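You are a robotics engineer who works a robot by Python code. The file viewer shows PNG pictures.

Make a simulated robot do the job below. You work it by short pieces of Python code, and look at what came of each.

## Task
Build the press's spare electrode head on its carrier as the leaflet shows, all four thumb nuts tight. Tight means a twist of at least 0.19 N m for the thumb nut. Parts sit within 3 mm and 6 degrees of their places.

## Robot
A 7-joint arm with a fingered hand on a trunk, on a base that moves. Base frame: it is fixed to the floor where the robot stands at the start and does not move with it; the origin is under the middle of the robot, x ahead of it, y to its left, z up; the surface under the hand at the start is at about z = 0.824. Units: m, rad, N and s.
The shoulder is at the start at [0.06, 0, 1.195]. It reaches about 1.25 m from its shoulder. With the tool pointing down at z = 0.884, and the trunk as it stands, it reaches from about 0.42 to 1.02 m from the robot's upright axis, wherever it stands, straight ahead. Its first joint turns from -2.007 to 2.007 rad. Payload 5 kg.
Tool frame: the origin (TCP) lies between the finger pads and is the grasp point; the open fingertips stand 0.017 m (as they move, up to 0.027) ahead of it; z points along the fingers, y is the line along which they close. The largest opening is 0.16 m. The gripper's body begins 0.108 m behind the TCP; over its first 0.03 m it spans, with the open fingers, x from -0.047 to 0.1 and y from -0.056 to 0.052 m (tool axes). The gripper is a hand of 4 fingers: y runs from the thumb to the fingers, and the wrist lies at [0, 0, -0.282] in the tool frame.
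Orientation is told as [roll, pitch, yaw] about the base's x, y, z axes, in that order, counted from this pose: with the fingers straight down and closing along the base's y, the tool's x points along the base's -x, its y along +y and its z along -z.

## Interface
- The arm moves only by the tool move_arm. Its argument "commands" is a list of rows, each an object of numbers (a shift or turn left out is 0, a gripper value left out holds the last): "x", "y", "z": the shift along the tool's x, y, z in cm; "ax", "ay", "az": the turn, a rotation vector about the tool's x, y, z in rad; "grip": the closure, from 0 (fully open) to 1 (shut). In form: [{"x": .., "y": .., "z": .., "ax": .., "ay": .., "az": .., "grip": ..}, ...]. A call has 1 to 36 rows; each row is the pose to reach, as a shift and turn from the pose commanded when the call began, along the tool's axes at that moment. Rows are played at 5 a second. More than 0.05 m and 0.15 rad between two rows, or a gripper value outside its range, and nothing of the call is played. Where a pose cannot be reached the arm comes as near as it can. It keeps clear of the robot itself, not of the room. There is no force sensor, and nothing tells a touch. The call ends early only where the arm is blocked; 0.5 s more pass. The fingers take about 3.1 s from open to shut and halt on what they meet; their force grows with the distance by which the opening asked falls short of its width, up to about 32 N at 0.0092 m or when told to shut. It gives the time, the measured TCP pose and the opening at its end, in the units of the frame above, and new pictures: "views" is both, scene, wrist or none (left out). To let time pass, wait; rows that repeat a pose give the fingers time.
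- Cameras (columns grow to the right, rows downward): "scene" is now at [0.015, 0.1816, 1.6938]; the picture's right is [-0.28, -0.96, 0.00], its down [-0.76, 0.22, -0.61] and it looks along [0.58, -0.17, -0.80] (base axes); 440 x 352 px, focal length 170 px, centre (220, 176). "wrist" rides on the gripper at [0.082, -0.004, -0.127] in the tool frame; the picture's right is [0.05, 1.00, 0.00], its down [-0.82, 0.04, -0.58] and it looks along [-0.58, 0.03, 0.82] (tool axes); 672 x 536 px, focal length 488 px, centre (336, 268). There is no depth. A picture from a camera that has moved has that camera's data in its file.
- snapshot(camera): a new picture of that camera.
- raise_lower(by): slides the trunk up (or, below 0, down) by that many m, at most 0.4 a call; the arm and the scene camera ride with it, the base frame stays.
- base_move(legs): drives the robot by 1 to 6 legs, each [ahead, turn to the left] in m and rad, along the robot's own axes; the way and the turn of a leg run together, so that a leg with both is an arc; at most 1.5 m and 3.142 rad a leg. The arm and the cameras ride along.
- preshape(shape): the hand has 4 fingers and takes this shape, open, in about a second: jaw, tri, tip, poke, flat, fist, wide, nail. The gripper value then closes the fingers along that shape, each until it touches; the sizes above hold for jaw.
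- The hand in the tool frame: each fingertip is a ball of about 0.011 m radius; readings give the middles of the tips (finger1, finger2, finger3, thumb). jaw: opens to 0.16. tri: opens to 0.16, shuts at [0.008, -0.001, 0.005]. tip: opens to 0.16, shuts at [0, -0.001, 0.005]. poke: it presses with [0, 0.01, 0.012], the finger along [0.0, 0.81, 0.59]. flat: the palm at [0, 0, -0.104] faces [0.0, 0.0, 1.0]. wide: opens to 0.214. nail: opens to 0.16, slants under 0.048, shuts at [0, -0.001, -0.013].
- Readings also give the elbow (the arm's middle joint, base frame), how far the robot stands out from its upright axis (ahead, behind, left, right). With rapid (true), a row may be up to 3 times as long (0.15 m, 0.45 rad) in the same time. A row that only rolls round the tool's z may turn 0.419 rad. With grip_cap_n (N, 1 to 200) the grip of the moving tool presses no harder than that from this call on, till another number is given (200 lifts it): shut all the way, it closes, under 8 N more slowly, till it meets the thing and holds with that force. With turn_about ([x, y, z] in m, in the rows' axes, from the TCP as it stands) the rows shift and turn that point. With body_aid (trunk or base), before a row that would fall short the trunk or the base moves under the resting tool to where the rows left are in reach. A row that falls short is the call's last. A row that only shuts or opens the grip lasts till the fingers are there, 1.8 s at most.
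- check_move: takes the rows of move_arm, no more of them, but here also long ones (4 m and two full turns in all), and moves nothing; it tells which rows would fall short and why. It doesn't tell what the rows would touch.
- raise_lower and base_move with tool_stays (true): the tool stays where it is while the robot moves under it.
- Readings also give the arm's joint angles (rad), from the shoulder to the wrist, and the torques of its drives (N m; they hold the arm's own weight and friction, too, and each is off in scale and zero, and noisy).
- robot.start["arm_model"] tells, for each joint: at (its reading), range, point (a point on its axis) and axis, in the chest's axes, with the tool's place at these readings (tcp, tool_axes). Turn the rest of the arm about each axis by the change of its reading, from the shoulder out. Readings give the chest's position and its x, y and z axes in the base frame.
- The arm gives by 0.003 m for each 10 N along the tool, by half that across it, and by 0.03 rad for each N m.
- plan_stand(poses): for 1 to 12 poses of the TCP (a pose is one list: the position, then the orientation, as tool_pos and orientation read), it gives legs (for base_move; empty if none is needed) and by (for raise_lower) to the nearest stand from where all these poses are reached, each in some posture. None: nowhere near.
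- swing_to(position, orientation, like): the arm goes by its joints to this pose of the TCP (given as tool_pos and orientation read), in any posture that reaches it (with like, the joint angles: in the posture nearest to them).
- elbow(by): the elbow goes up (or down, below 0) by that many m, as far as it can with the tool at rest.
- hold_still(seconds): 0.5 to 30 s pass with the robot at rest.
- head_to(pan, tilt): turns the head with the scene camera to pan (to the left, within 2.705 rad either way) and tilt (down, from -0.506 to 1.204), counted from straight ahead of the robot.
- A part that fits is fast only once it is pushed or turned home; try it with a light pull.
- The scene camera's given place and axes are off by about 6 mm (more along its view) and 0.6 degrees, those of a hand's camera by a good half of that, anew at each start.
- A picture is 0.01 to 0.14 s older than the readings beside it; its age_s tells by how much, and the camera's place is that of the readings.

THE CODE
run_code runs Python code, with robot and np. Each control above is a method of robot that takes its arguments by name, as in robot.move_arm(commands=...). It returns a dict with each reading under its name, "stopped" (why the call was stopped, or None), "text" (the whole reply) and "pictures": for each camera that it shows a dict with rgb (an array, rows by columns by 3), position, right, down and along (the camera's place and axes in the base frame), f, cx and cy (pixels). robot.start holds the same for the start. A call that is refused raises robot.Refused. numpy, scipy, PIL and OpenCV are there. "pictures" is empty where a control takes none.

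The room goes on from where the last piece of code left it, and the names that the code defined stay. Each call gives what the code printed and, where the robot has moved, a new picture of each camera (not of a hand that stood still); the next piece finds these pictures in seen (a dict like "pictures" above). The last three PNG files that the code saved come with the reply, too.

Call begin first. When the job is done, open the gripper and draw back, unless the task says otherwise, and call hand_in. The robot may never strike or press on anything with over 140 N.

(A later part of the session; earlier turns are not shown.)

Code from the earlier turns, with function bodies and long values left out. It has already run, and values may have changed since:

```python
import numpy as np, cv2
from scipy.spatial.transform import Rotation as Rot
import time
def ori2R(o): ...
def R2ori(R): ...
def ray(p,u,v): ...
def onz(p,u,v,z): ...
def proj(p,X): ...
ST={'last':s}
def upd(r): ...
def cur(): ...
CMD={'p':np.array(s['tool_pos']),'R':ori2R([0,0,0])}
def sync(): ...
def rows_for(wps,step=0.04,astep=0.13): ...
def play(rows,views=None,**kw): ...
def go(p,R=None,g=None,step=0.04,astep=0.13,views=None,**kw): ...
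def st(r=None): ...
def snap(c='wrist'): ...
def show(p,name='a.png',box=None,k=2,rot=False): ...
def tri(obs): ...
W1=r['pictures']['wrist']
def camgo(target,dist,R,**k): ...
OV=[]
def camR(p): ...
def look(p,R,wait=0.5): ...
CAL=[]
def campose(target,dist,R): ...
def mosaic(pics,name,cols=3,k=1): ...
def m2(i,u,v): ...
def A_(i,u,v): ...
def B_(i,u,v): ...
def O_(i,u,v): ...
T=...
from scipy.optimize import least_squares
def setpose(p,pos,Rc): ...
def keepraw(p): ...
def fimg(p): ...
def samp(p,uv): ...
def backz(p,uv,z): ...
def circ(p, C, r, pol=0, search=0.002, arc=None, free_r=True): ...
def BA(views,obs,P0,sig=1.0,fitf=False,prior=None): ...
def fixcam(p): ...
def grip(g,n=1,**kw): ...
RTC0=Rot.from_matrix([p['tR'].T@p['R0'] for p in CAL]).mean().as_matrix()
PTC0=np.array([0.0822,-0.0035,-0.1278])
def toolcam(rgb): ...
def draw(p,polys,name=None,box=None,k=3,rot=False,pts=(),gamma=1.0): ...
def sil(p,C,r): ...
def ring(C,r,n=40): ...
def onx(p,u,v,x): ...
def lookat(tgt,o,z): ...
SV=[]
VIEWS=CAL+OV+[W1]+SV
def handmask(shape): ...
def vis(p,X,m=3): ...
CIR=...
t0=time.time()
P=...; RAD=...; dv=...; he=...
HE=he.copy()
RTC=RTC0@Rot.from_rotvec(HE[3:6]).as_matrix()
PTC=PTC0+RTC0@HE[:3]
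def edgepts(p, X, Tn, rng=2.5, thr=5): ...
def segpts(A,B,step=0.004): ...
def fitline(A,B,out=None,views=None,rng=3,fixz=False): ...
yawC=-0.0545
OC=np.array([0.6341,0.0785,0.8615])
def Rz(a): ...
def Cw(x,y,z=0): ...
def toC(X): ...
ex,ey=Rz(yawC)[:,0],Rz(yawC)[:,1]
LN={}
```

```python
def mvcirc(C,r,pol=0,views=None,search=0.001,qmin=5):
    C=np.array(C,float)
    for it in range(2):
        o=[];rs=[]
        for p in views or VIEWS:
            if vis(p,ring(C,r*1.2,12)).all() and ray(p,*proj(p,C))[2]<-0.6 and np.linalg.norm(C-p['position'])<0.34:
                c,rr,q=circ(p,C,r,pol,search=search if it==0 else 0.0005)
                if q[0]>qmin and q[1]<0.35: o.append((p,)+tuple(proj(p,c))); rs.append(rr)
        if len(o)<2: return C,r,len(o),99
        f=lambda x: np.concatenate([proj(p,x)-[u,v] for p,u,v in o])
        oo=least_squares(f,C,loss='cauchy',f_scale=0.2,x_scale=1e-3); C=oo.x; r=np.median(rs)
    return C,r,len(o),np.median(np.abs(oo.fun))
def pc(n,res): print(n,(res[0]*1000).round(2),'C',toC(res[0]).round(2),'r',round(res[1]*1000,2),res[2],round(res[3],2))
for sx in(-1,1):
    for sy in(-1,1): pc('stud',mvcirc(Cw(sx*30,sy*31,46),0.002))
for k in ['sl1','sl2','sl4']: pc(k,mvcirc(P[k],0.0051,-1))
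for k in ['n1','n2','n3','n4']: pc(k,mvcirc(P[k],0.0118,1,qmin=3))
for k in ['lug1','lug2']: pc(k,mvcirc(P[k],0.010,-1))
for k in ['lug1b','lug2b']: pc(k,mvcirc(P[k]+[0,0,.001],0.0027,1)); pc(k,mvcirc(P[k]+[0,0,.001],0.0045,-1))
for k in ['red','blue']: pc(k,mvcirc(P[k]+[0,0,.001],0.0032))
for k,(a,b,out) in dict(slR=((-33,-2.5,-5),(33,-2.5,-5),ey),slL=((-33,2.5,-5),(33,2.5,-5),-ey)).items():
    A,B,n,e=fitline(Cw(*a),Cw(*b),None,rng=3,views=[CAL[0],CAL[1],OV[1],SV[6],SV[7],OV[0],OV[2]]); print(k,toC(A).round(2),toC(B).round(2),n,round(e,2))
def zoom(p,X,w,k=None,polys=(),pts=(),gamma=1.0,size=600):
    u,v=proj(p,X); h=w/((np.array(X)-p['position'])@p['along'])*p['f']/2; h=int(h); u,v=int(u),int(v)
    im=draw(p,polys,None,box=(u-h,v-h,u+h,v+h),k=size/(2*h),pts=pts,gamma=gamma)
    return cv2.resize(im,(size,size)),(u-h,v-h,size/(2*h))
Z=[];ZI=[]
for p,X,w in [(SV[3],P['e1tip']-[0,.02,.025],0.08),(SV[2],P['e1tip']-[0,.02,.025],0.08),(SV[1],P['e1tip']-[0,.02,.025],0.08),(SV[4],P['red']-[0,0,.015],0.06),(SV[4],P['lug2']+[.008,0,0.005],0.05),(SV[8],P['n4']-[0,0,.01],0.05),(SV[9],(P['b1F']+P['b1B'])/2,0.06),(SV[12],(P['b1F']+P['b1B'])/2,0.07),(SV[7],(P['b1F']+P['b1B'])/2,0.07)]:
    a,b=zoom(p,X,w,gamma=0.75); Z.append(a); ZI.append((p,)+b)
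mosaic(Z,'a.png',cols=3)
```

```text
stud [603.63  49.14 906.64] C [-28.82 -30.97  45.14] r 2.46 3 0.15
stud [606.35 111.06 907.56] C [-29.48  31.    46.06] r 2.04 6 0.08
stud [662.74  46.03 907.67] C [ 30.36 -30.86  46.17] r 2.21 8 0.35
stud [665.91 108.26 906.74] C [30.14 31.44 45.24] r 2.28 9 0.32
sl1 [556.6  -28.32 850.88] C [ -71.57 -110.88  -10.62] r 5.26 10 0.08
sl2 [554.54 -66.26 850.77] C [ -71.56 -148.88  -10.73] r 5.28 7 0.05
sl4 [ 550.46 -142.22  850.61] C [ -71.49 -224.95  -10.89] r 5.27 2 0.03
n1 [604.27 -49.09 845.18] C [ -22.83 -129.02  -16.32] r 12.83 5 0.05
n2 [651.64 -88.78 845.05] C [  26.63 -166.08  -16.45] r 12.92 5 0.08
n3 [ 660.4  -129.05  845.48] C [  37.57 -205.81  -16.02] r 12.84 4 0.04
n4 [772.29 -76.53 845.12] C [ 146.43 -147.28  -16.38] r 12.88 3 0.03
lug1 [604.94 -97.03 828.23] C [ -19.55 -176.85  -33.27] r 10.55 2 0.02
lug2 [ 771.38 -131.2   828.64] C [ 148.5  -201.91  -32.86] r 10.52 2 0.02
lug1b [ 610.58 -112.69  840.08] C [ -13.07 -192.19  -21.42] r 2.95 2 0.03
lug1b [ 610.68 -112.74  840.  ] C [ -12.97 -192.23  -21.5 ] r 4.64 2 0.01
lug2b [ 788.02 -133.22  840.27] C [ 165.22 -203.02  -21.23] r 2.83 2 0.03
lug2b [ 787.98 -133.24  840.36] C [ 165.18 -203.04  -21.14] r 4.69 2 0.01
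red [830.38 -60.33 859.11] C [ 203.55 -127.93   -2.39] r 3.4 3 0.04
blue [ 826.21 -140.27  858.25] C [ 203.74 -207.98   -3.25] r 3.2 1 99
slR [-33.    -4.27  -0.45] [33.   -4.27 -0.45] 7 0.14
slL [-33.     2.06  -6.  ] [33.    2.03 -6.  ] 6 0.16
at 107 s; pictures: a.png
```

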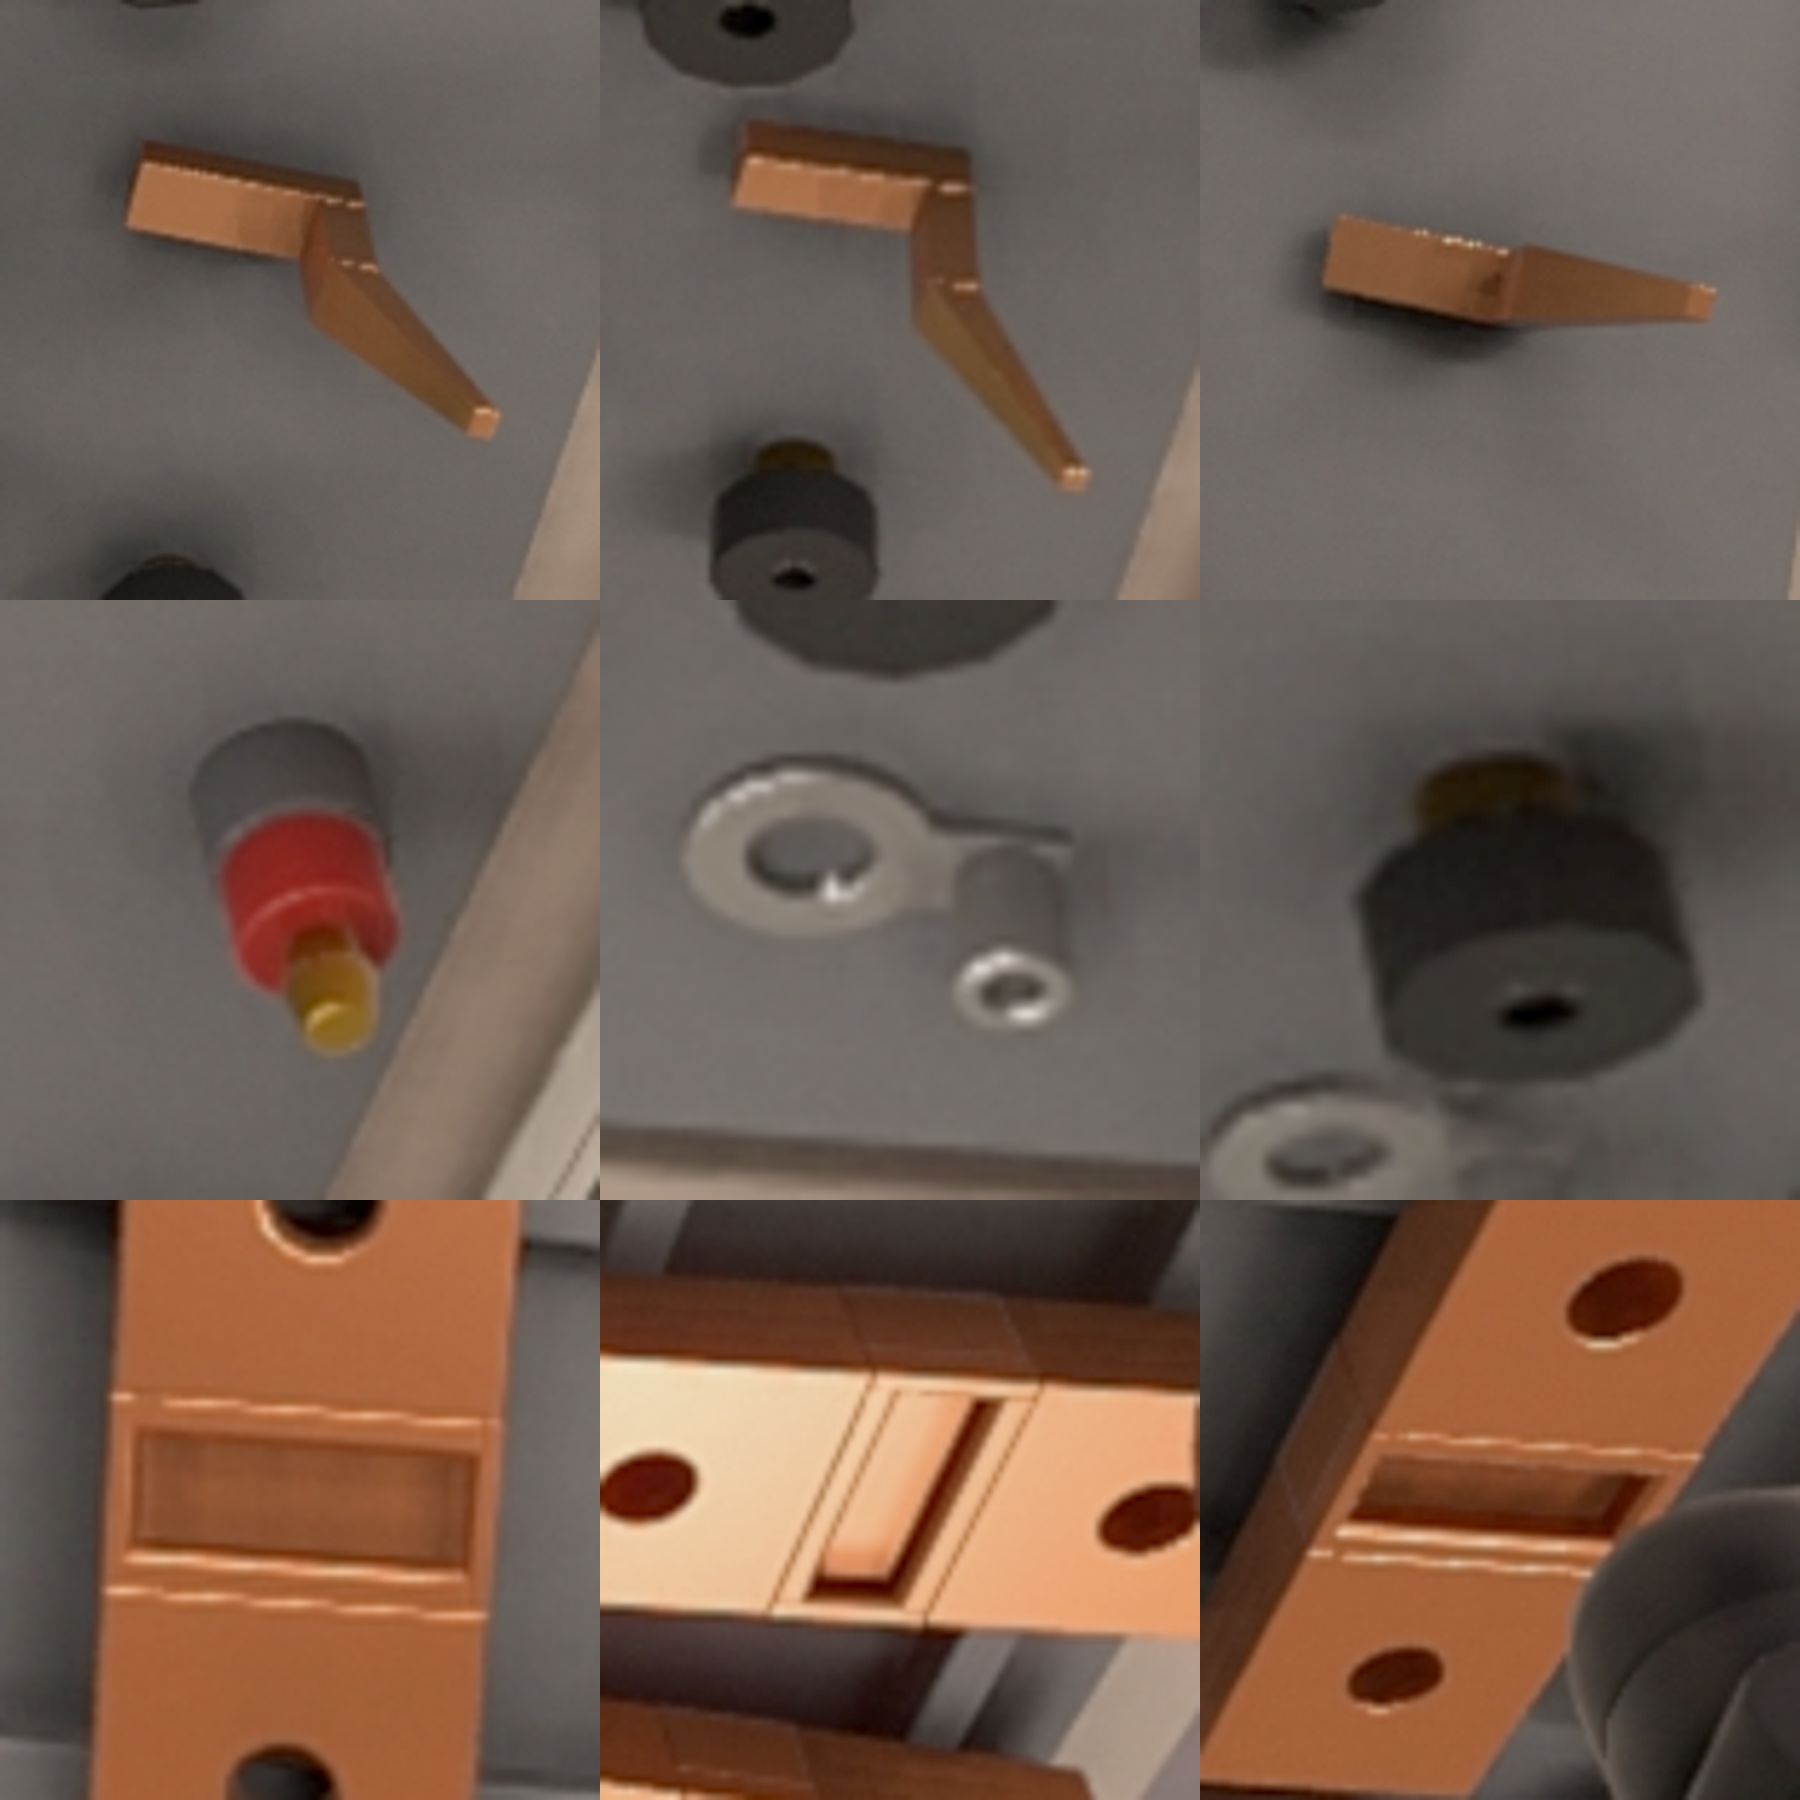

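```python
OC=Cw(0.45,0,0)
def C_(i,u,v): return (SV[9+i],(u-974.4*(i%2))/1.45,(v-777.2*(i//2))/1.45)
def S_(j,u,v): return (SV[j],u/1.8,(v if v<965 else v-964.8)/1.8)
def Z_(i,u,v):
    p,u0,v0,k=ZI[i]; return (p,u0+(u-600*(i%3))/k,v0+(v-600*(i//3))/k)
def pt(n,o):
    X,e=tri(o); print(n,(X*1000).round(1),'C',toC(X).round(1),np.abs(e).max()); return X
pt('temple far',[O_(0,340,160),C_(3,1378,1505)]);pt('temple near',[O_(0,305,405),C_(3,1497,1508)])
pt('temple far bend',[O_(0,425,143),C_(3,1338,1432)]);pt('temple near bend',[O_(0,395,348),C_(3,1447,1432)])
pt('barR top',[S_(6,434,924),S_(4,617,259),S_(8,900,584),S_(13,506,1455)])
pt('barL top',[S_(6,688,941),C_(3,1429,957),S_(8,981,448),S_(13,659,1569)])
pt('holderR',[S_(6,443,793),S_(8,832,490),S_(13,533,1329)])
pt('trayFR',[S_(13,392,1412),S_(4,733,290)])
for n,o in dict(foot_end_topF=[Z_(0,141,162),Z_(1,747,158),Z_(2,1339,215)],foot_end_topB=[Z_(0,126,226),Z_(1,732,205),Z_(2,1322,287)],foot_end_botF=[Z_(0,145,141),Z_(1,748,121)],
  heel_botF=[Z_(0,358,183),Z_(1,968,152)],kneeF_out=[Z_(0,378,268),Z_(1,978,287)],kneeF_in=[Z_(0,327,260),Z_(1,929,283),Z_(2,1522,245)],kneeB_in=[Z_(0,311,322),Z_(1,914,325),Z_(2,1508,320)],tip=[Z_(0,484,423),Z_(1,1075,479),Z_(2,1702,302)]).items(): pt(n,o)
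for n,o in dict(pocket_FL=[Z_(6,478,1452),Z_(8,1672,1478)],pocket_FR=[Z_(6,132,1428),Z_(7,1005,1398)],pocket_BL=[Z_(6,470,1578),Z_(7,803,1600)]).items(): pt(n,o)
def blockframe(a,b):
    d=P[b]-P[a]; return (P[a]+P[b])/2,np.arctan2(d[1],d[0])
def boxwire(c,yaw,hx,hy,h):
    R=Rz(yaw); t=[c+R@[sx*hx,sy*hy,0] for sx,sy in[(1,1),(1,-1),(-1,-1),(-1,1),(1,1)]]; b=[x-[0,0,h] for x in t]
    return [np.array(t),(np.array(b),(0,200,255))]
Z=[]
for p,(a,b),dims in [(SV[12],('p1F','p1B'),(0.053,0.02,0.005)),(SV[12],('b1F','b1B'),(0.052,0.019,0.015)),(SV[12],('g1R','g1L'),(0.04,0.008,0.005)),(SV[7],('b1F','b1B'),(0.052,0.019,0.015)),(SV[9],('p1F','p1B'),(0.053,0.02,0.005)),(SV[13],('g1R','g1L'),(0.04,0.008,0.005))]:
    c,yw=blockframe(a,b); Z.append(zoom(p,c,0.13,polys=boxwire(c,yw,*dims),gamma=0.7,size=660)[0])
mosaic(Z,'a.png',cols=3)
```

```text
temple far [767.4 349.8 958.8] C [117.9 278.2  97.3] 1.9
temple near [709.2 354.8 956.8] C [ 59.5 280.   95.3] 1.0
temple far bend [789.8 343.6 925.5] C [140.5 273.2  64. ] 0.5
temple near bend [734.8 349.1 921.7] C [ 85.3 275.7  60.2] 1.3
barR top [745.5  37.8 875.5] C [113.  -34.5  14. ] 1.4
barL top [748.9 106.6 875.2] C [112.6  34.4  13.7] 1.1
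holderR [731.3  31.5 823.5] C [ 99.2 -41.7 -38. ] 0.4
trayFR [780.1  10.4 844. ] C [149.  -60.1 -17.5] 2.4
foot_end_topF [691.3 -87.2 833.6] C [  65.6 -162.4  -27.9] 0.6
foot_end_topB [701.2 -88.8 833.4] C [  75.6 -163.4  -28.1] 0.1
foot_end_botF [691.7 -86.9 826.8] C [  66.1 -162.1  -34.7] 0.3
heel_botF [696.5 -56.9 826.7] C [  69.3 -131.8  -34.8] 0.1
kneeF_out [696.1 -56.8 849.6] C [  68.9 -131.7  -11.9] 0.0
kneeF_in [695.3 -63.5 849.8] C [  68.4 -138.5  -11.7] 0.4
kneeB_in [705.  -64.5 849.3] C [  78.2 -138.9  -12.2] 0.7
tip [702.8 -45.4 873.6] C [  74.9 -120.    12.1] 0.3
pocket_FL [599.1 227.  851.2] C [-43.5 146.4 -10.3] 0.0
pocket_FR [598.5 193.4 850.4] C [-42.2 112.8 -11.1] 0.3
pocket_BL [611.7 226.7 849.9] C [-30.9 146.8 -11.6] 0.3
at 107 s; pictures: a.png
```

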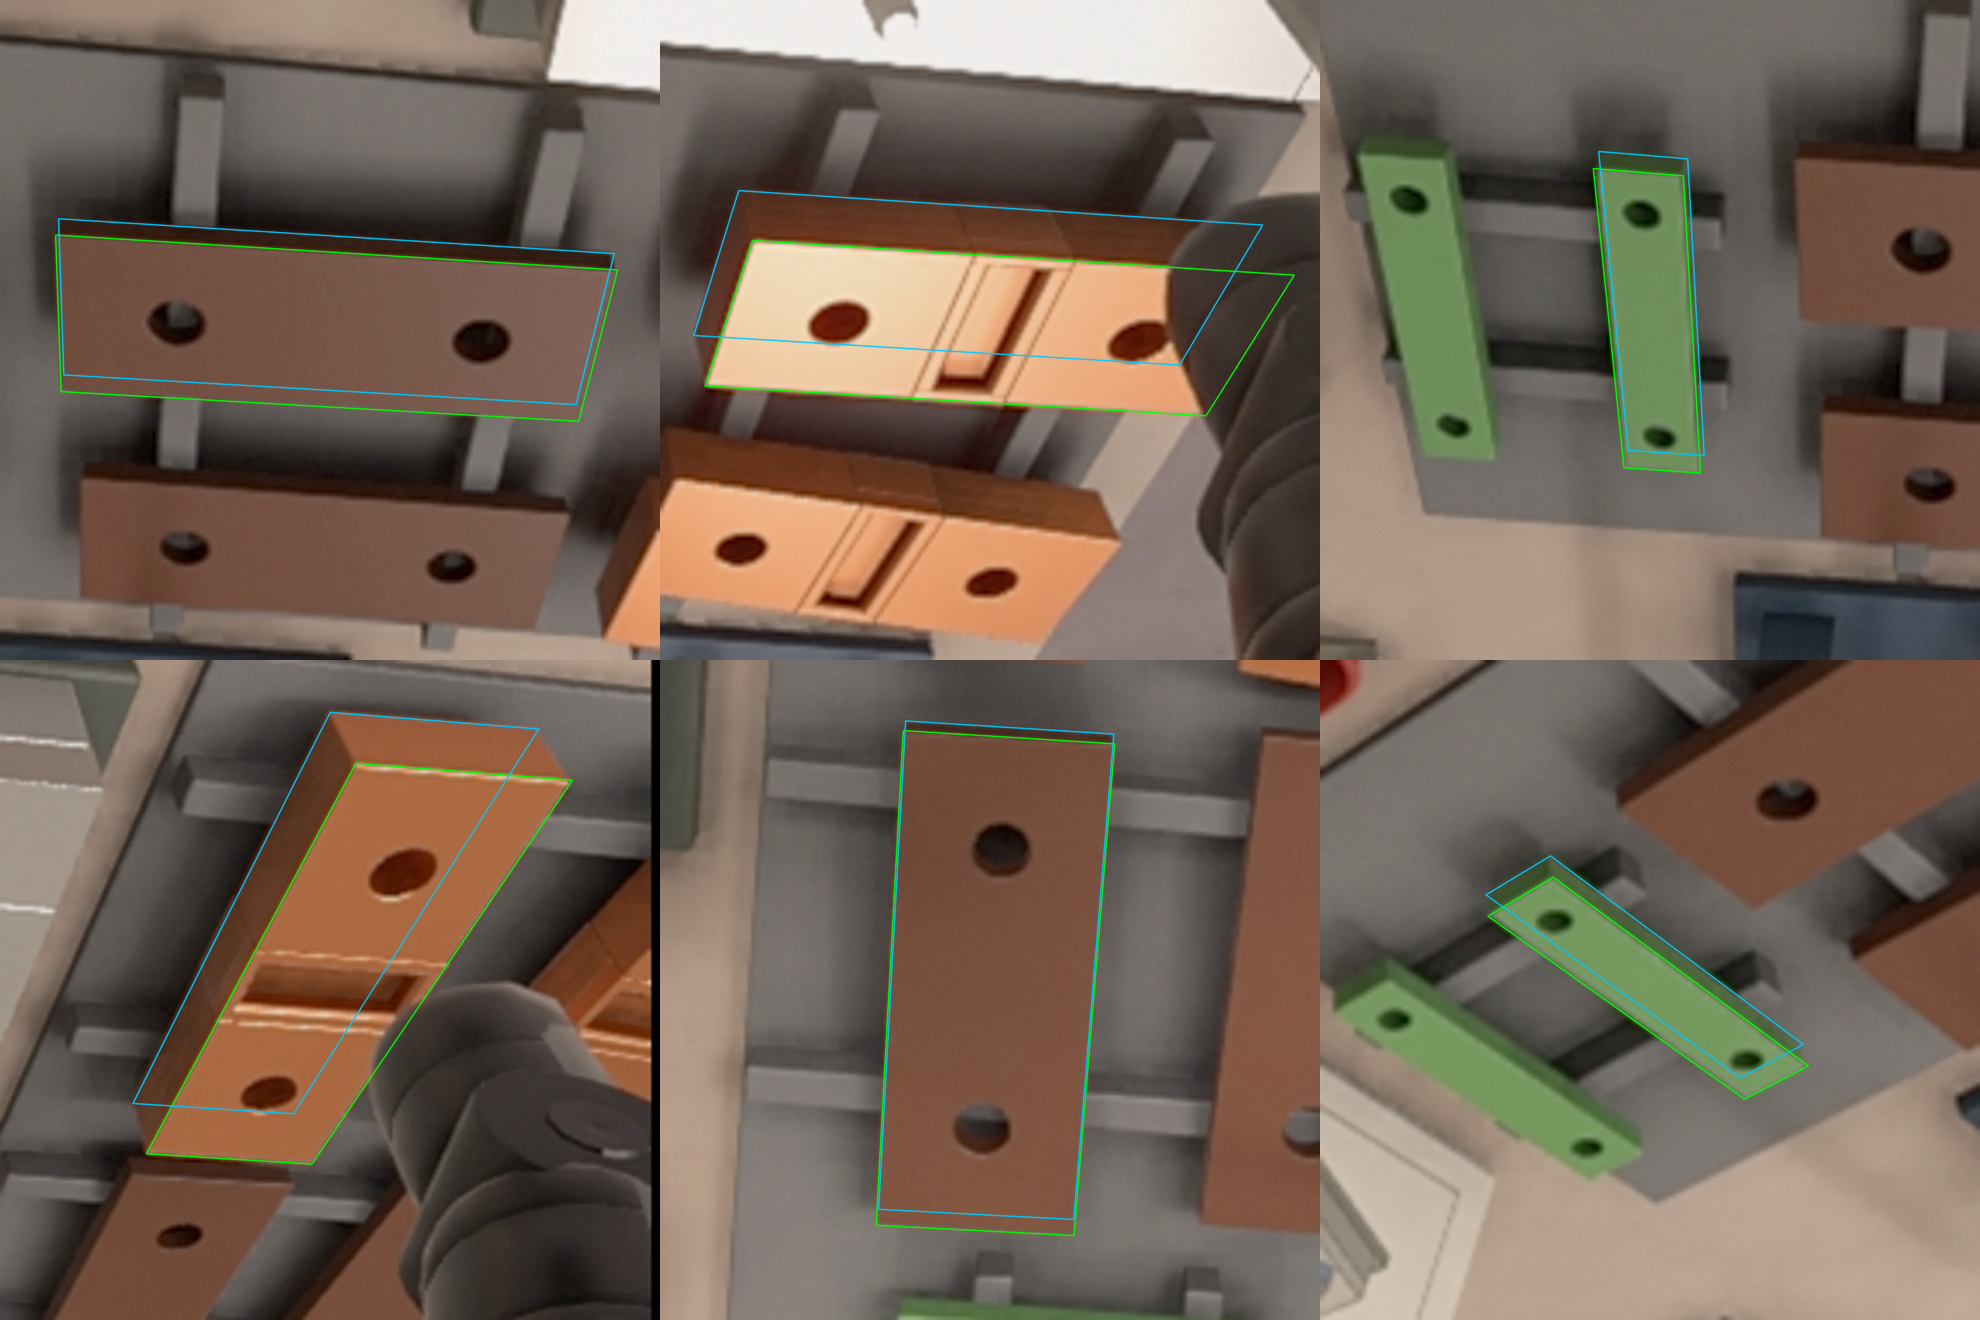

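```python
ZM=0.8255; ZC=0.8615
STUD=dict(FR=Cw(-30,-31),FL=Cw(-30,31),BR=Cw(30,-31),BL=Cw(30,31))
OBS={}
def ocyl(n,c,r,z1,z0=0.8): OBS[n]=('c',np.array(c[:2],float),r,z0,z1)
def obox(n,c,yaw,hx,hy,z1,z0=0.75): OBS[n]=('b',np.array(c[:2],float),yaw,hx,hy,z0,z1)
obox('table',Cw(200,300),yawC,0.31,0.552,ZM)
obox('carrier',Cw(-11.8,0),yawC,0.074,0.065,ZC); obox('cbase',Cw(-11.8,0),yawC,0.078,0.081,0.832)
for k,v in STUD.items(): ocyl('stud'+k,v,0.003,ZC+0.046)
for k in ['sl1','sl2','sl3','sl4']: ocyl(k,P[k],0.0053,0.851)
for k in ['n1','n2','n3','n4']: ocyl(k,P[k],0.0132,0.846)
P['lug1b']=np.array([0.61065,-0.11272,0.8402]);P['lug2b']=np.array([0.7880,-0.13323,0.8403]);P['red']=np.array([0.8304,-0.0603,0.859]);P['blue']=np.array([0.8262,-0.1403,0.859])
for k in ['lug1','lug2']: ocyl(k,P[k],0.0105,0.8285); ocyl(k+'b',P[k+'b'],0.005,0.8403)
for k in ['red','blue']: ocyl(k,P[k],0.0085,0.847); ocyl(k+'t',P[k],0.004,0.859)
obox('e1',[0.7005,-0.057],0.14*0-0.15,0.006,0.013,0.874); obox('e1f',[0.699,-0.073],-0.15,0.005,0.016,0.834)
obox('e2',[0.7135,-0.122],0.0,0.006,0.013,0.874); obox('e2f',[0.713,-0.138],0.0,0.005,0.016,0.834)
for k,(a,b,hx,hy) in dict(b1=('b1F','b1B',.052,.019),b2=('b2F','b2B',.052,.019),p1=('p1F','p1B',.053,.02),p2=('p2F','p2B',.053,.02),g1=('g1R','g1L',.04,.008),g2=('g2R','g2L',.04,.008)).items():
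    c,yw=blockframe(a,b); obox(k,c,yw,hx,hy,c[2])
obox('bar',Cw(112.8,0),yawC,0.002,0.035,0.8757); obox('holder',Cw(112.8,0),yawC,0.014,0.042,0.842)
obox('tray',Cw(187,0),yawC,0.042,0.066,0.846)
obox('temples',Cw(103,345),yawC,0.052,0.075,0.965); obox('tholder',Cw(105,340),yawC,0.05,0.08,0.86); obox('hinges',Cw(-35,340),yawC,0.04,0.08,0.85)
obox('lenses',Cw(120,-450),yawC,0.16,0.19,0.85)
def sdf(o,X):
    if o[0]=='c':
        _,c,r,z0,z1=o; d=np.stack([np.linalg.norm(X[:,:2]-c,axis=1)-r,np.abs(X[:,2]-(z0+z1)/2)-(z1-z0)/2],1)
    else:
        _,c,yaw,hx,hy,z0,z1=o; L=(X[:,:2]-c)@Rz(yaw)[:2,:2]; d=np.stack([np.abs(L[:,0])-hx,np.abs(L[:,1])-hy,np.abs(X[:,2]-(z0+z1)/2)-(z1-z0)/2],1)
    return np.linalg.norm(np.maximum(d,0),axis=1)+np.minimum(d.max(1),0)
def sdf_leaf(X):
    L=(X-OC)@Rz(yawC); n=np.array([-0.85,0,0.527]); return (L-[0.250,0,-0.038])@n
def handpts(g,shape='tip'):
    ch=[]
    def fing(x):
        if shape=='nail': f=np.array([x,g/2+0.0105,-0.0125]); d=f+[0,.023,-.010]
        else: f=np.array([x,g/2+0.0105,0.006]); d=f+[0,.019,-.019]
        return [(f,.011),(d,.0128),([x,0.054+(g-0.015)*0.28,-0.053],.015),([x,0.04,-0.105],.016)]
    idle=lambda x:[([x,.124,-.012],.0115),([x,.085,-.06],.016),([x,.045,-.105],.016)]
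    ch.append(('finger',fing(0)))
    ch.append(('f1',fing(.03) if shape in('tri','jaw') else idle(.03))); ch.append(('f3',fing(-.03) if shape=='jaw' else idle(-.03)))
    if shape=='nail': t=np.array([0,-g/2-0.0135,-0.014]); ip=t+[0,-.022,-.009]
    else: t=np.array([0,-g/2-0.0135,0.004]); ip=t+[0,-.010,-.024]
    ch.append(('thumb',[(t,.013),(ip,.015),([0,-0.054-(g-.015)*.3,-0.054],.018),([0,-0.04,-0.12],.02)]))
    ch.append(('body',[([-0.01,0,-0.15],.055),([0.075,0,-0.135],.032)]));ch.append(('wrist',[([0,0,-0.17],.055),([0,0,-0.3],.06)]))
    X=[];r=[];nm=[]
    for n,c in ch:
        for (a,ra),(b,rb) in zip(c[:-1],c[1:]):
            for f in np.linspace(0,1,8): X.append(np.array(a)*(1-f)+np.array(b)*f); r.append(ra*(1-f)+rb*f); nm.append(n)
    return np.array(X),np.array(r),nm
def clear(p,R,g,skip=(),shape='tip',n=3):
    X,r,nm=handpts(g,shape); X=np.array(p)+X@R.T; out=[]
    for k,o in OBS.items():
        if k in skip: continue
        d=sdf(o,X)-r; i=d.argmin(); out.append((round(float(d[i])*1000,1),k,nm[i]))
    d=sdf_leaf(X)-r; i=d.argmin(); out.append((round(float(d[i])*1000,1),'leaflet',nm[i]))
    return sorted(out)[:n]
def RY(yaw,pitch=0,roll=0): return Rz(yaw)@ori2R([roll,pitch,0])
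# ---- locator
CIRS={k:(P[k].copy(),float(np.median(RAD[k])),CIR[k][1]) for k in CIR}
LN['slR']=(Cw(-33,-4.27,-0.45),Cw(33,-4.27,-0.45),None);LN['slL']=(Cw(-33,4.27,-0.45),Cw(33,4.27,-0.45),None)
def hmask(g,shape):
    X,r,nm=handpts(g,shape); m=np.zeros((536,672),np.uint8); tc=toolcam(None)
    for x,rr,n in zip(X,r,nm):
        d=(x-PTC)@RTC[:,2]
        if n in('body','wrist') or d<0.025: continue
        cv2.fillPoly(m,[np.clip(proj(tc,sil(tc,x,min(rr+0.003,d*0.9))),-3000,3000).astype(np.int32)],1)
    return m
def occl(p,X,skip=()):
    f=np.linspace(0.002,0.16,60); d=p['position']-X; d/=np.linalg.norm(d,axis=1,keepdims=True); Y=(X[:,None]+d[:,None]*f[None,:,None]).reshape(-1,3); bad=np.zeros(len(X),bool)
    for k,o in OBS.items():
        if k in skip or k in('table','cbase','temples','lenses'): continue
        bad|=(sdf(o,Y).reshape(len(X),-1)<(-0.0003 if k=='carrier' else 0.0005)).any(1)
    return bad
def locate(p,verbose=False,extra=None):
    fixcam(p); pos1=p['position'].copy(); R1=camR(p).copy(); x=np.zeros(6); LS=[];CS=[]
    for k,(A,B,out) in LN.items():
        if out is not None and (pos1-A)@out>-0.005: continue
        X,Tn=segpts(A,B); v=vis(p,X,5)
        if v.sum()>2: X,Tn=X[v],Tn[v]; v=~occl(p,X)
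        else: continue
        if v.sum()>2: LS.append((k,X[v],Tn[v]))
    for k,(C,r,pol) in CIRS.items():
        X=ring(C,r*1.3,12)
        if vis(p,X).all() and ray(p,*proj(p,C))[2]<-0.6 and not occl(p,X+[0,0,0.0012]).any():
            c,rr,q=circ(p,C,r,pol,search=0.0018)
            if q[0]>6 and q[1]<0.3 and abs(rr-r)<0.0004: CS.append((k,C,proj(p,c)))
    for it,rng in enumerate([4,2,1.5]):
        M=[]
        for k,X,Tn in LS:
            uv,n,gm,ok=edgepts(p,X,Tn,rng,thr=4)
            if ok.sum()>2: M.append((k,X[ok],uv[ok],n[ok],min(1,2/np.sqrt(ok.sum()))))
        def f(x):
            setpose(p,pos1+x[:3],R1@Rot.from_rotvec(x[3:]).as_matrix())
            e=[((proj(p,X)-uv)*n).sum(1)/0.3 for k,X,uv,n,w in M]+[(proj(p,C)-uv)/0.15 for k,C,uv in CS]
            w=[np.full(len(m[1]),m[4]) for m in M]+[np.ones(2) for c in CS]
            if e: e=np.concatenate(e); w=np.concatenate(w); c=2.0 if it else 4.0; e=w*np.sign(e)*c*np.sqrt(np.log1p((e/c)**2))
            return np.r_[e,x[:3]/0.0006,x[3:]/0.001]
        o=least_squares(f,x,x_scale=1e-3); x=o.x; f(x)
    J=o.jac; cov=np.linalg.inv(J.T@J)
    Rt=camR(p)@RTC.T; p['Rt']=Rt; p['pt']=p['position']-Rt@PTC
    lever=p['pt']-p['position']; Jt=np.c_[np.eye(3),np.stack([np.cross(R1[:,i],lever) for i in range(3)],1)]; p['sd']=np.sqrt(np.diag(Jt@cov@Jt.T))
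    p['used']=[(k,len(X),round(float(np.median(((proj(p,X)-uv)*n).sum(1))),2)) for k,X,uv,n,w in M]+[(k,(proj(p,C)-uv).round(2).tolist()) for k,C,uv in CS]
    if verbose: print('  loc dx',(x*1000).round(2),'sd',(p['sd']*1000).round(2),p['used'])
    return p
import copy
for q in [SV[7],SV[2],SV[8],CAL[3],SV[5]]:
    p=dict(q); locate(p,True); print('  vs BA', ((p['position']-q['position'])*1000).round(2),'tool-cmd',((p['pt']-p['cp'])*1000).round(2),Rot.from_matrix(p['Rt']@p['cR'].T).as_rotvec().round(4))
for k in ['sl1','sl2','sl3','sl4']:
    for yw in (1.0,1.3,1.57,-1.57): print(k,yw,clear(np.r_[P[k][:2],0.848],RY(yw+yawC),0.022,skip=[k]))
```

```text
loc dx [-0.07 -0.92 -0.25  0.46 -0.49  0.58] sd [0.05 0.06 0.07] [('cB1', 10, 0.03), ('cB2', 11, -0.07), ('cR', 35, -0.0), ('cL', 27, 0.18), ('mRB', 21, -0.05), ('mLB', 13, -0.22), ('mLL', 19, -0.12), ('slR', 16, -0.14), ('slL', 16, 0.29), ('hR', [0.08, -0.1]), ('hL', [0.04, 0.09]), ('b1F', [-0.02, 0.05]), ('b1B', [0.01, 0.05]), ('sl1', [-0.02, 0.06]), ('sl2', [-0.07, -0.03]), ('lug1', [-0.01, 0.03]), ('n1', [0.11, -0.09])]
  vs BA [-0.01 -0.16 -0.03] tool-cmd [ 0.35 -0.48  1.66] [-0.0013 -0.0018  0.0002]
  loc dx [ 0.85  1.02 -0.46 -0.44  1.04 -0.98] sd [0.09 0.08 0.16] [('cB1', 12, -0.06), ('mRL', 61, -0.04), ('mRB', 28, -0.09), ('mRR', 78, -0.33), ('slR', 3, 0.89), ('sl1', [0.08, 0.1]), ('sl2', [0.01, 0.02]), ('sl3', [-0.15, -0.1]), ('sl4', [-0.19, -0.1]), ('lug1', [0.04, 0.06]), ('n1', [0.11, 0.07]), ('n2', [0.01, 0.03]), ('n3', [-0.01, 0.08])]
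  vs BA [ 0.21  0.37 -0.3 ] tool-cmd [-0.06  0.57  1.37] [0.0018 0.0002 0.0037]
  loc dx [ 0.8   0.4  -0.42  0.43 -0.09  0.33] sd [0.09 0.09 0.13] [('cF', 19, -0.15), ('cB1', 10, 0.06), ('cB2', 13, 0.05), ('cR', 29, 0.05), ('mRF', 31, 0.15), ('mRB', 22, -0.08), ('mRR', 35, -0.13), ('mLR', 57, 0.25), ('slR', 6, -0.43), ('slL', 15, -0.41), ('hR', [-0.01, 0.2]), ('hL', [0.08, 0.1])]
  vs BA [ 0.26  0.08 -0.13] tool-cmd [-1.08  1.24  2.41] [ 0.0053 -0.0017  0.0024]
  loc dx [-0.   -0.34  0.5  -0.71  0.18  0.63] sd [0.1  0.07 0.13] [('cF', 31, -0.0), ('cB1', 13, 0.03), ('cB2', 13, 0.26), ('cL', 31, -0.04), ('mRL', 64, -0.12), ('mRF', 14, -0.25), ('mLF', 7, -0.1), ('mLL', 3, 0.11), ('slR', 15, 0.15), ('slL', 16, 0.59), ('hR', [0.1, 0.14]), ('hL', [0.25, 0.06]), ('b1F', [-0.02, 0.07]), ('b1B', [-0.1, 0.03]), ('p1F', [-0.06, 0.07]), ('p1B', [0.07, -0.05]), ('sl1', [0.14, 0.11])]
  vs BA [ 0.16 -0.04  0.12] tool-cmd [1.02 0.16 1.01] [ 0.0007 -0.0003  0.0007]
  loc dx [-0.17  0.56  0.48 -0.88 -0.09 -0.08] sd [0.08 0.06 0.09] [('cF', 17, -0.03), ('cB1', 10, -0.02), ('cB2', 3, -0.05), ('cR', 32, 0.22), ('mRF', 36, 0.01), ('mRR', 58, 0.13), ('slR', 7, -0.19), ('slL', 16, -0.07), ('hR', [0.14, 0.13]), ('sl1', [0.02, -0.02]), ('sl2', [0.04, -0.04]), ('sl3', [0.01, -0.05]), ('n1', [-0.01, 0.05]), ('n2', [-0.12, 0.0])]
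  vs BA [-0.05  0.23  0.16] tool-cmd [0.11 2.02 2.28] [0.0007 0.     0.0024]
sl1 1.0 [(-0.0, 'n1', 'thumb'), (5.5, 'table', 'finger'), (9.8, 'cbase', 'finger')]
sl1 1.3 [(-1.0, 'n1', 'thumb'), (5.5, 'table', 'finger'), (15.3, 'cbase', 'finger')]
sl1 1.57 [(1.9, 'n1', 'thumb'), (5.5, 'table', 'finger'), (19.2, 'cbase', 'thumb')]
sl1 -1.57 [(1.1, 'n1', 'finger'), (2.7, 'e1', 'f3'), (4.3, 'carrier', 'f1')]
sl2 1.0 [(5.5, 'table', 'finger'), (13.9, 'sl3', 'thumb'), (15.6, 'sl1', 'finger')]
sl2 1.3 [(5.5, 'table', 'finger'), (8.9, 'n1', 'thumb'), (16.4, 'lug1', 'thumb')]
sl2 1.57 [(3.1, 'n1', 'thumb'), (5.5, 'table', 'finger'), (19.6, 'lug1', 'thumb')]
sl2 -1.57 [(2.2, 'n1', 'finger'), (4.9, 'e1', 'f1'), (5.5, 'table', 'finger')]
sl3 1.0 [(5.5, 'table', 'finger'), (13.8, 'sl4', 'thumb'), (15.7, 'sl2', 'finger')]
sl3 1.3 [(5.5, 'table', 'finger'), (14.3, 'lug1', 'thumb'), (15.6, 'lug1b', 'thumb')]
sl3 1.57 [(5.5, 'table', 'finger'), (11.4, 'lug1', 'thumb'), (15.0, 'lug1b', 'thumb')]
sl3 -1.57 [(3.6, 'n3', 'f3'), (5.5, 'table', 'finger'), (7.5, 'e1', 'f1')]
sl4 1.0 [(5.5, 'table', 'finger'), (7.1, 'lenses', 'thumb'), (15.6, 'sl3', 'finger')]
sl4 1.3 [(5.5, 'table', 'finger'), (14.0, 'lenses', 'thumb'), (22.0, 'sl3', 'finger')]
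sl4 1.57 [(5.5, 'table', 'finger'), (21.6, 'lenses', 'thumb'), (27.0, 'sl3', 'thumb')]
sl4 -1.57 [(-0.3, 'lenses', 'f3'), (3.5, 'n3', 'f1'), (5.5, 'table', 'finger')]
at 107 s; pictures: none, as the robot has not moved
```

```python
LN.pop('slR');LN.pop('slL')
OFF={'p':np.array([0,0.0005,0.0017]),'R':np.eye(3)}
def see(wait=0.5,verbose=False):
    r=upd(robot.hold_still(seconds=wait)) if wait else ST['last']
    p=snap(); p['cp']=CMD['p'].copy(); p['cR']=CMD['R'].copy(); p['gap']=r['finger_gap']; p['tips']=np.array(r['fingertips']); p['rd']=r
    p['mask']=hmask(r['finger_gap'],r['shape']); locate(p,verbose); ST['pic']=p
    return p
def learn(p):
    OFF['p']=p['pt']-p['cp']; OFF['R']=p['Rt']@p['cR'].T
def goT(p,R,g=None,**k): return go(np.array(p)-OFF['p'],OFF['R'].T@R,g,**k)
def err(p,pt_,Rt): return (p['pt']-pt_),Rot.from_matrix(p['Rt']@Rt.T).as_rotvec()
def servo(pt_,Rt,tol=0.00025,n=5,verbose=True,**k):
    for i in range(n):
        goT(pt_,Rt,**k); p=see(); learn(p); e,a=err(p,pt_,Rt)
        if verbose: print(' servo',i,(e*1000).round(2),(a*1000).round(1),'sd',(p['sd']*1000).round(2))
        if np.abs(e[:2]).max()<tol and abs(e[2])<2*tol and np.abs(a).max()<0.004: break
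    return p
def gv(gap): return float(np.clip(1-gap/0.16,0,1))
Rg=RY(1.3+yawC)
go(np.r_[CMD['p'][:2],0.97]); go([0.56,-0.10,0.97],Rg,g=gv(0.022))
tgt=np.r_[P['sl3'][:2],0.885]
p=servo(tgt,Rg,tol=0.0001,n=5); st()
for d in [(0.0005,0,0),(0.001,0,0),(0.0005,0,0),(0,0,0),(0,0.0005,0),(0,0.001,0),(0,0,0),(0,0,-0.005),(0,0,0.02),(0,0,0)]:
    goT(tgt+d,Rg); p=see(); e,a=err(p,tgt+d,Rg); print(d,(e*1000).round(2),(a*1000).round(1))
print(p['used'],p['gap'],p['tips'])
```

```text
servo 0 [ 1.32 -0.56  1.58] [2.1 2.9 1.5] sd [0.04 0.07 0.1 ]
 servo 1 [ 0.29 -0.21 -0.72] [ 1.1 -7.1  1.8] sd [0.04 0.06 0.1 ]
 servo 2 [-0.8  -0.02  0.38] [-7.1  7.  -6.1] sd [0.05 0.07 0.11]
 servo 3 [ 0.67  0.26 -0.76] [ 3.6 -6.4  7.3] sd [0.04 0.06 0.11]
 servo 4 [-0.44  0.45  0.15] [ 6.1  3.1 -2. ] sd [0.04 0.06 0.11]
t 115.5 pos [0.551, -0.1045, 0.8841] ori [0.003, -0.003, 1.242] gap 0.0219 q [0.595, 0.637, 0.447, 2.224, -0.672, 0.417, -2.412] cmd [ 0.551  -0.1042  0.8828]
(0.0005, 0, 0) [ 0.35 -0.39 -0.09] [-5.8 -2.9 -0.8]
(0.001, 0, 0) [-0.31 -0.24 -0.08] [-5.8 -2.6 -1. ]
(0.0005, 0, 0) [ 0.2  -0.25 -0.08] [-5.8 -2.6 -1.1]
(0, 0, 0) [-0.2   0.03 -0.38] [-4.2 -4.4 -1.4]
(0, 0.0005, 0) [ 0.19  0.47 -0.49] [-4.1 -3.1 -1.7]
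(0, 0.001, 0) [ 0.17 -0.04 -0.48] [-4.  -3.2 -1.6]
(0, 0, 0) [ 0.17  0.95 -0.47] [-4.  -3.1 -1.7]
(0, 0, -0.005) [ 0.17  0.82 -0.36] [-4.6 -3.3 -1.5]
(0, 0, 0.02) [0.11 0.43 0.27] [-5.7 -3.4 -1. ]
(0, 0, 0) [0.86 0.31 0.09] [-3.8 -4.1 -0.9]
[('mRL', 9, -0.17), ('sl1', [-0.15, 0.06]), ('sl2', [-0.08, 0.02]), ('sl3', [-0.0, -0.11]), ('sl4', [0.04, -0.29]), ('n3', [0.11, 0.17])] 0.0219 [[ 0.0305  0.1239 -0.0152]
 [ 0.0004  0.0206  0.006 ]
 [-0.0297  0.123  -0.0134]
 [ 0.0003 -0.0238  0.0034]]
at 125 s; pictures: scene, wrist
```

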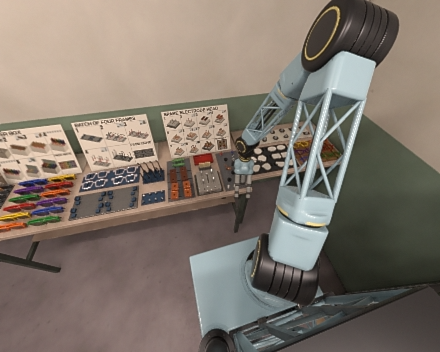

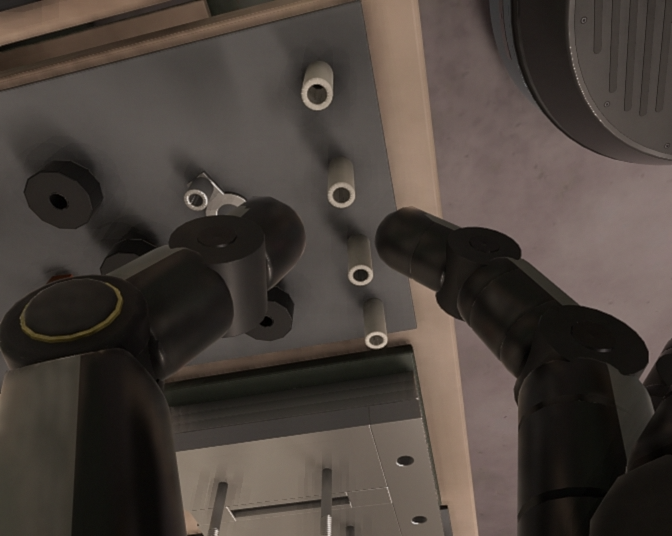

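```python
OFF={'p':np.array([0,0.0005,0.002]),'R':np.eye(3)}
def rep(p,t,R,lab=''):
    e,a=err(p,t,R); print(lab,(e*1000).round(2),(a*1000).round(1),p['rd']['joint angles'],p['rd']['chest position'],round(p['rd']['t'],1))
print('vertical approach')
for d in [(0,0,0),(0,0,0),(0.0005,0,0),(0,0.0005,0),(0.0005,0.0005,0),(0,0,0)]:
    goT(tgt+d+[0,0,0.02],Rg); goT(tgt+d,Rg,step=0.005); p=see(); rep(p,tgt+d,Rg,d)
p=see(3); rep(p,tgt,Rg,'wait')
print('diag approach')
for d in [(0,0,0),(0,0,0),(0.0005,0,0),(0,0.0005,0),(0.0005,0.0005,0),(0,0,0)]:
    goT(tgt+d+[-0.006,0.006,0.012],Rg); goT(tgt+d,Rg,step=0.005); p=see(); rep(p,tgt+d,Rg,d)
    goT(tgt+d-[0,0,0.004],Rg,step=0.002); p=see(); rep(p,tgt+d-[0,0,0.004],Rg,'    down')
```

```text
vertical approach
(0, 0, 0) [ 1.04 -0.29 -0.05] [-4.1 -3.8 -1. ] [0.581, 0.632, 0.435, 2.225, -0.682, 0.412, -2.4] [0.0, 0.0, 1.1946] 127.3
(0, 0, 0) [ 1.11  0.23 -0.12] [-3.9 -4.  -0.8] [0.583, 0.632, 0.436, 2.225, -0.686, 0.412, -2.395] [0.0001, 0.0, 1.1946] 129.6
(0.0005, 0, 0) [1.19 0.02 0.54] [-4.5 -3.3 -0.9] [0.581, 0.632, 0.436, 2.224, -0.682, 0.412, -2.398] [-0.0009, 0.0008, 1.1951] 131.8
(0, 0.0005, 0) [ 1.6   0.   -0.05] [-4.5 -3.4 -0.7] [0.581, 0.634, 0.436, 2.224, -0.686, 0.412, -2.393] [-0.0009, 0.0008, 1.1951] 134.1
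(0.0005, 0.0005, 0) [0.58 0.16 1.03] [-4.4 -3.7 -0.9] [0.585, 0.632, 0.44, 2.225, -0.688, 0.414, -2.393] [-0.0009, 0.0008, 1.1951] 136.3
(0, 0, 0) [ 1.16 -0.25 -0.14] [-3.8 -2.4 -1.2] [0.585, 0.634, 0.44, 2.225, -0.689, 0.414, -2.393] [-0.0002, -0.0001, 1.1958] 138.5
wait [ 1.15 -0.29 -0.08] [-3.8 -2.5 -1.5] [0.585, 0.634, 0.44, 2.225, -0.689, 0.414, -2.393] [-0.0001, -0.0, 1.1958] 141.5
diag approach
(0, 0, 0) [ 1.42 -0.13 -0.91] [-4.9 -2.1 -1.3] [0.581, 0.635, 0.435, 2.224, -0.689, 0.41, -2.393] [-0.0001, -0.0, 1.1963] 143.5
    down [ 0.74 -0.12 -1.06] [-4.2 -2.6 -1.2] [0.574, 0.642, 0.424, 2.225, -0.696, 0.401, -2.386] [-0.0001, -0.0, 1.1963] 144.9
(0, 0, 0) [ 1.15  0.19 -0.13] [-4.  -3.6 -1.2] [0.583, 0.634, 0.438, 2.225, -0.689, 0.412, -2.391] [-0.0001, -0.0, 1.1963] 146.9
    down [1.62 0.08 0.46] [-4.8 -2.2 -0.9] [0.578, 0.641, 0.431, 2.224, -0.696, 0.405, -2.386] [-0.0001, -0.0, 1.1963] 148.3
(0.0005, 0, 0) [1.5  0.13 0.98] [-4.4 -2.9 -1. ] [0.583, 0.632, 0.438, 2.224, -0.681, 0.415, -2.398] [-0.0001, -0.0, 1.1954] 150.4
    down [1.35 0.12 0.51] [-5.8 -3.8 -1.6] [0.576, 0.639, 0.429, 2.224, -0.689, 0.407, -2.391] [-0.0001, -0.0, 1.1954] 151.6
(0, 0.0005, 0) [ 1.36 -0.43  0.59] [-4.5 -2.  -1.3] [0.585, 0.632, 0.438, 2.224, -0.686, 0.414, -2.395] [0.0001, -0.0008, 1.1944] 153.8
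    down [ 1.63 -0.33  0.53] [-4.6 -4.6 -1.5] [0.578, 0.639, 0.431, 2.224, -0.691, 0.407, -2.389] [0.0001, -0.0008, 1.1944] 155.0
(0.0005, 0.0005, 0) [ 1.64 -0.08 -0.55] [-4.7 -3.2 -1.2] [0.583, 0.634, 0.44, 2.224, -0.688, 0.414, -2.393] [0.0002, 0.0004, 1.1948] 157.1
    down [ 0.94  0.12 -0.47] [-4.7 -4.2 -1.4] [0.576, 0.641, 0.431, 2.224, -0.696, 0.405, -2.384] [0.0006, 0.0004, 1.1944] 158.4
(0, 0, 0) [ 0.89 -0.57 -1.06] [-5.  -4.5 -1.4] [0.583, 0.635, 0.436, 2.225, -0.691, 0.41, -2.391] [0.0006, 0.0004, 1.1949] 160.5
    down [ 1.03 -0.57  0.24] [-3.7 -3.  -1. ] [0.579, 0.639, 0.431, 2.224, -0.695, 0.405, -2.388] [0.0006, 0.0004, 1.1949] 161.7
at 162 s; pictures: scene, wrist
```

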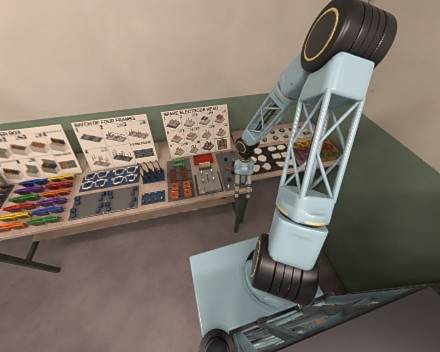

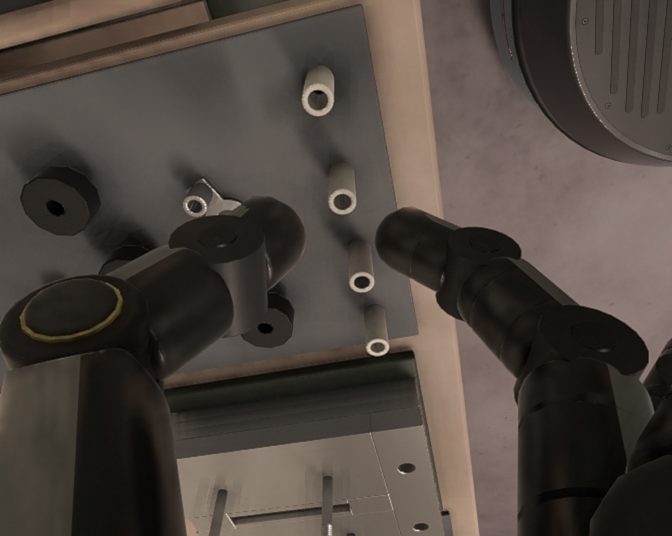

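```python
def learn(p,gain=1.0,rgain=0.0):
    OFF['p']=OFF['p']+gain*(p['pt']-p['cp']-OFF['p'])
    a=Rot.from_matrix(p['Rt']@p['cR'].T@OFF['R'].T).as_rotvec(); OFF['R']=Rot.from_rotvec(a*rgain).as_matrix()@OFF['R']
def servo(pt_,Rt,tol=0.0004,n=5,verbose=True,ztol=0.001,**k):
    for i in range(n):
        goT(pt_,Rt,**k); p=see(); e,a=err(p,pt_,Rt)
        if verbose: print(' servo',i,(e*1000).round(2),(a*1000).round(1),'sd',(p['sd']*1000).round(2))
        if np.abs(e[:2]).max()<tol and abs(e[2])<ztol: break
        learn(p,0.7)
    return p
OFF={'p':np.array([0.0012,0.0004,0.002]),'R':np.eye(3)}
def pinchpose(c,R,yoff=-0.0006): return np.array(c)-R@np.array([0,yoff,0.005])
gp=pinchpose(np.r_[P['sl3'][:2],0.844],Rg)
goT(gp+[0,0,0.015],Rg,step=0.01); p=servo(gp,Rg,step=0.005); p0=p
CIRS.pop('sl3'); OBS.pop('sl3')
grip(1.0,2,grip_cap_n=8); p=see(0.5,True); print(p['gap'],p['tips'][[1,3]])
def cylw(C,r,L,ax=(0,0,1.)):
    ax=np.array(ax,float); a=np.cross(ax,[0,1,0.]); a/=np.linalg.norm(a); b=np.cross(ax,a); th=np.linspace(0,2*np.pi,40); c=r*(np.outer(np.cos(th),a)+np.outer(np.sin(th),b))
    return [np.array(C)+c,(np.array(C)-ax*L+c,(0,200,255))]
mosaic([zoom(q,P['sl3']-[0,0,0.012],0.05,polys=cylw(P['sl3'],0.0052,0.0255),gamma=0.8,size=800)[0] for q in (p0,p)],'a.png',cols=2)
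```

```text
servo 0 [0.2  0.08 0.56] [-4.6 -3.8 -2. ] sd [0.03 0.08 0.13]
  loc dx [ 0.06 -1.27  0.47 -0.05 -0.16  0.07] sd [0.04 0.08 0.13] [('mRL', 12, -0.01), ('sl1', [-0.02, 0.05]), ('sl2', [0.03, -0.02]), ('sl4', [-0.01, -0.04])]
0.0065 [[-0.0001  0.0134  0.0056]
 [-0.0007 -0.0158  0.0045]]
at 166 s; pictures: scene, wrist, a.png
```

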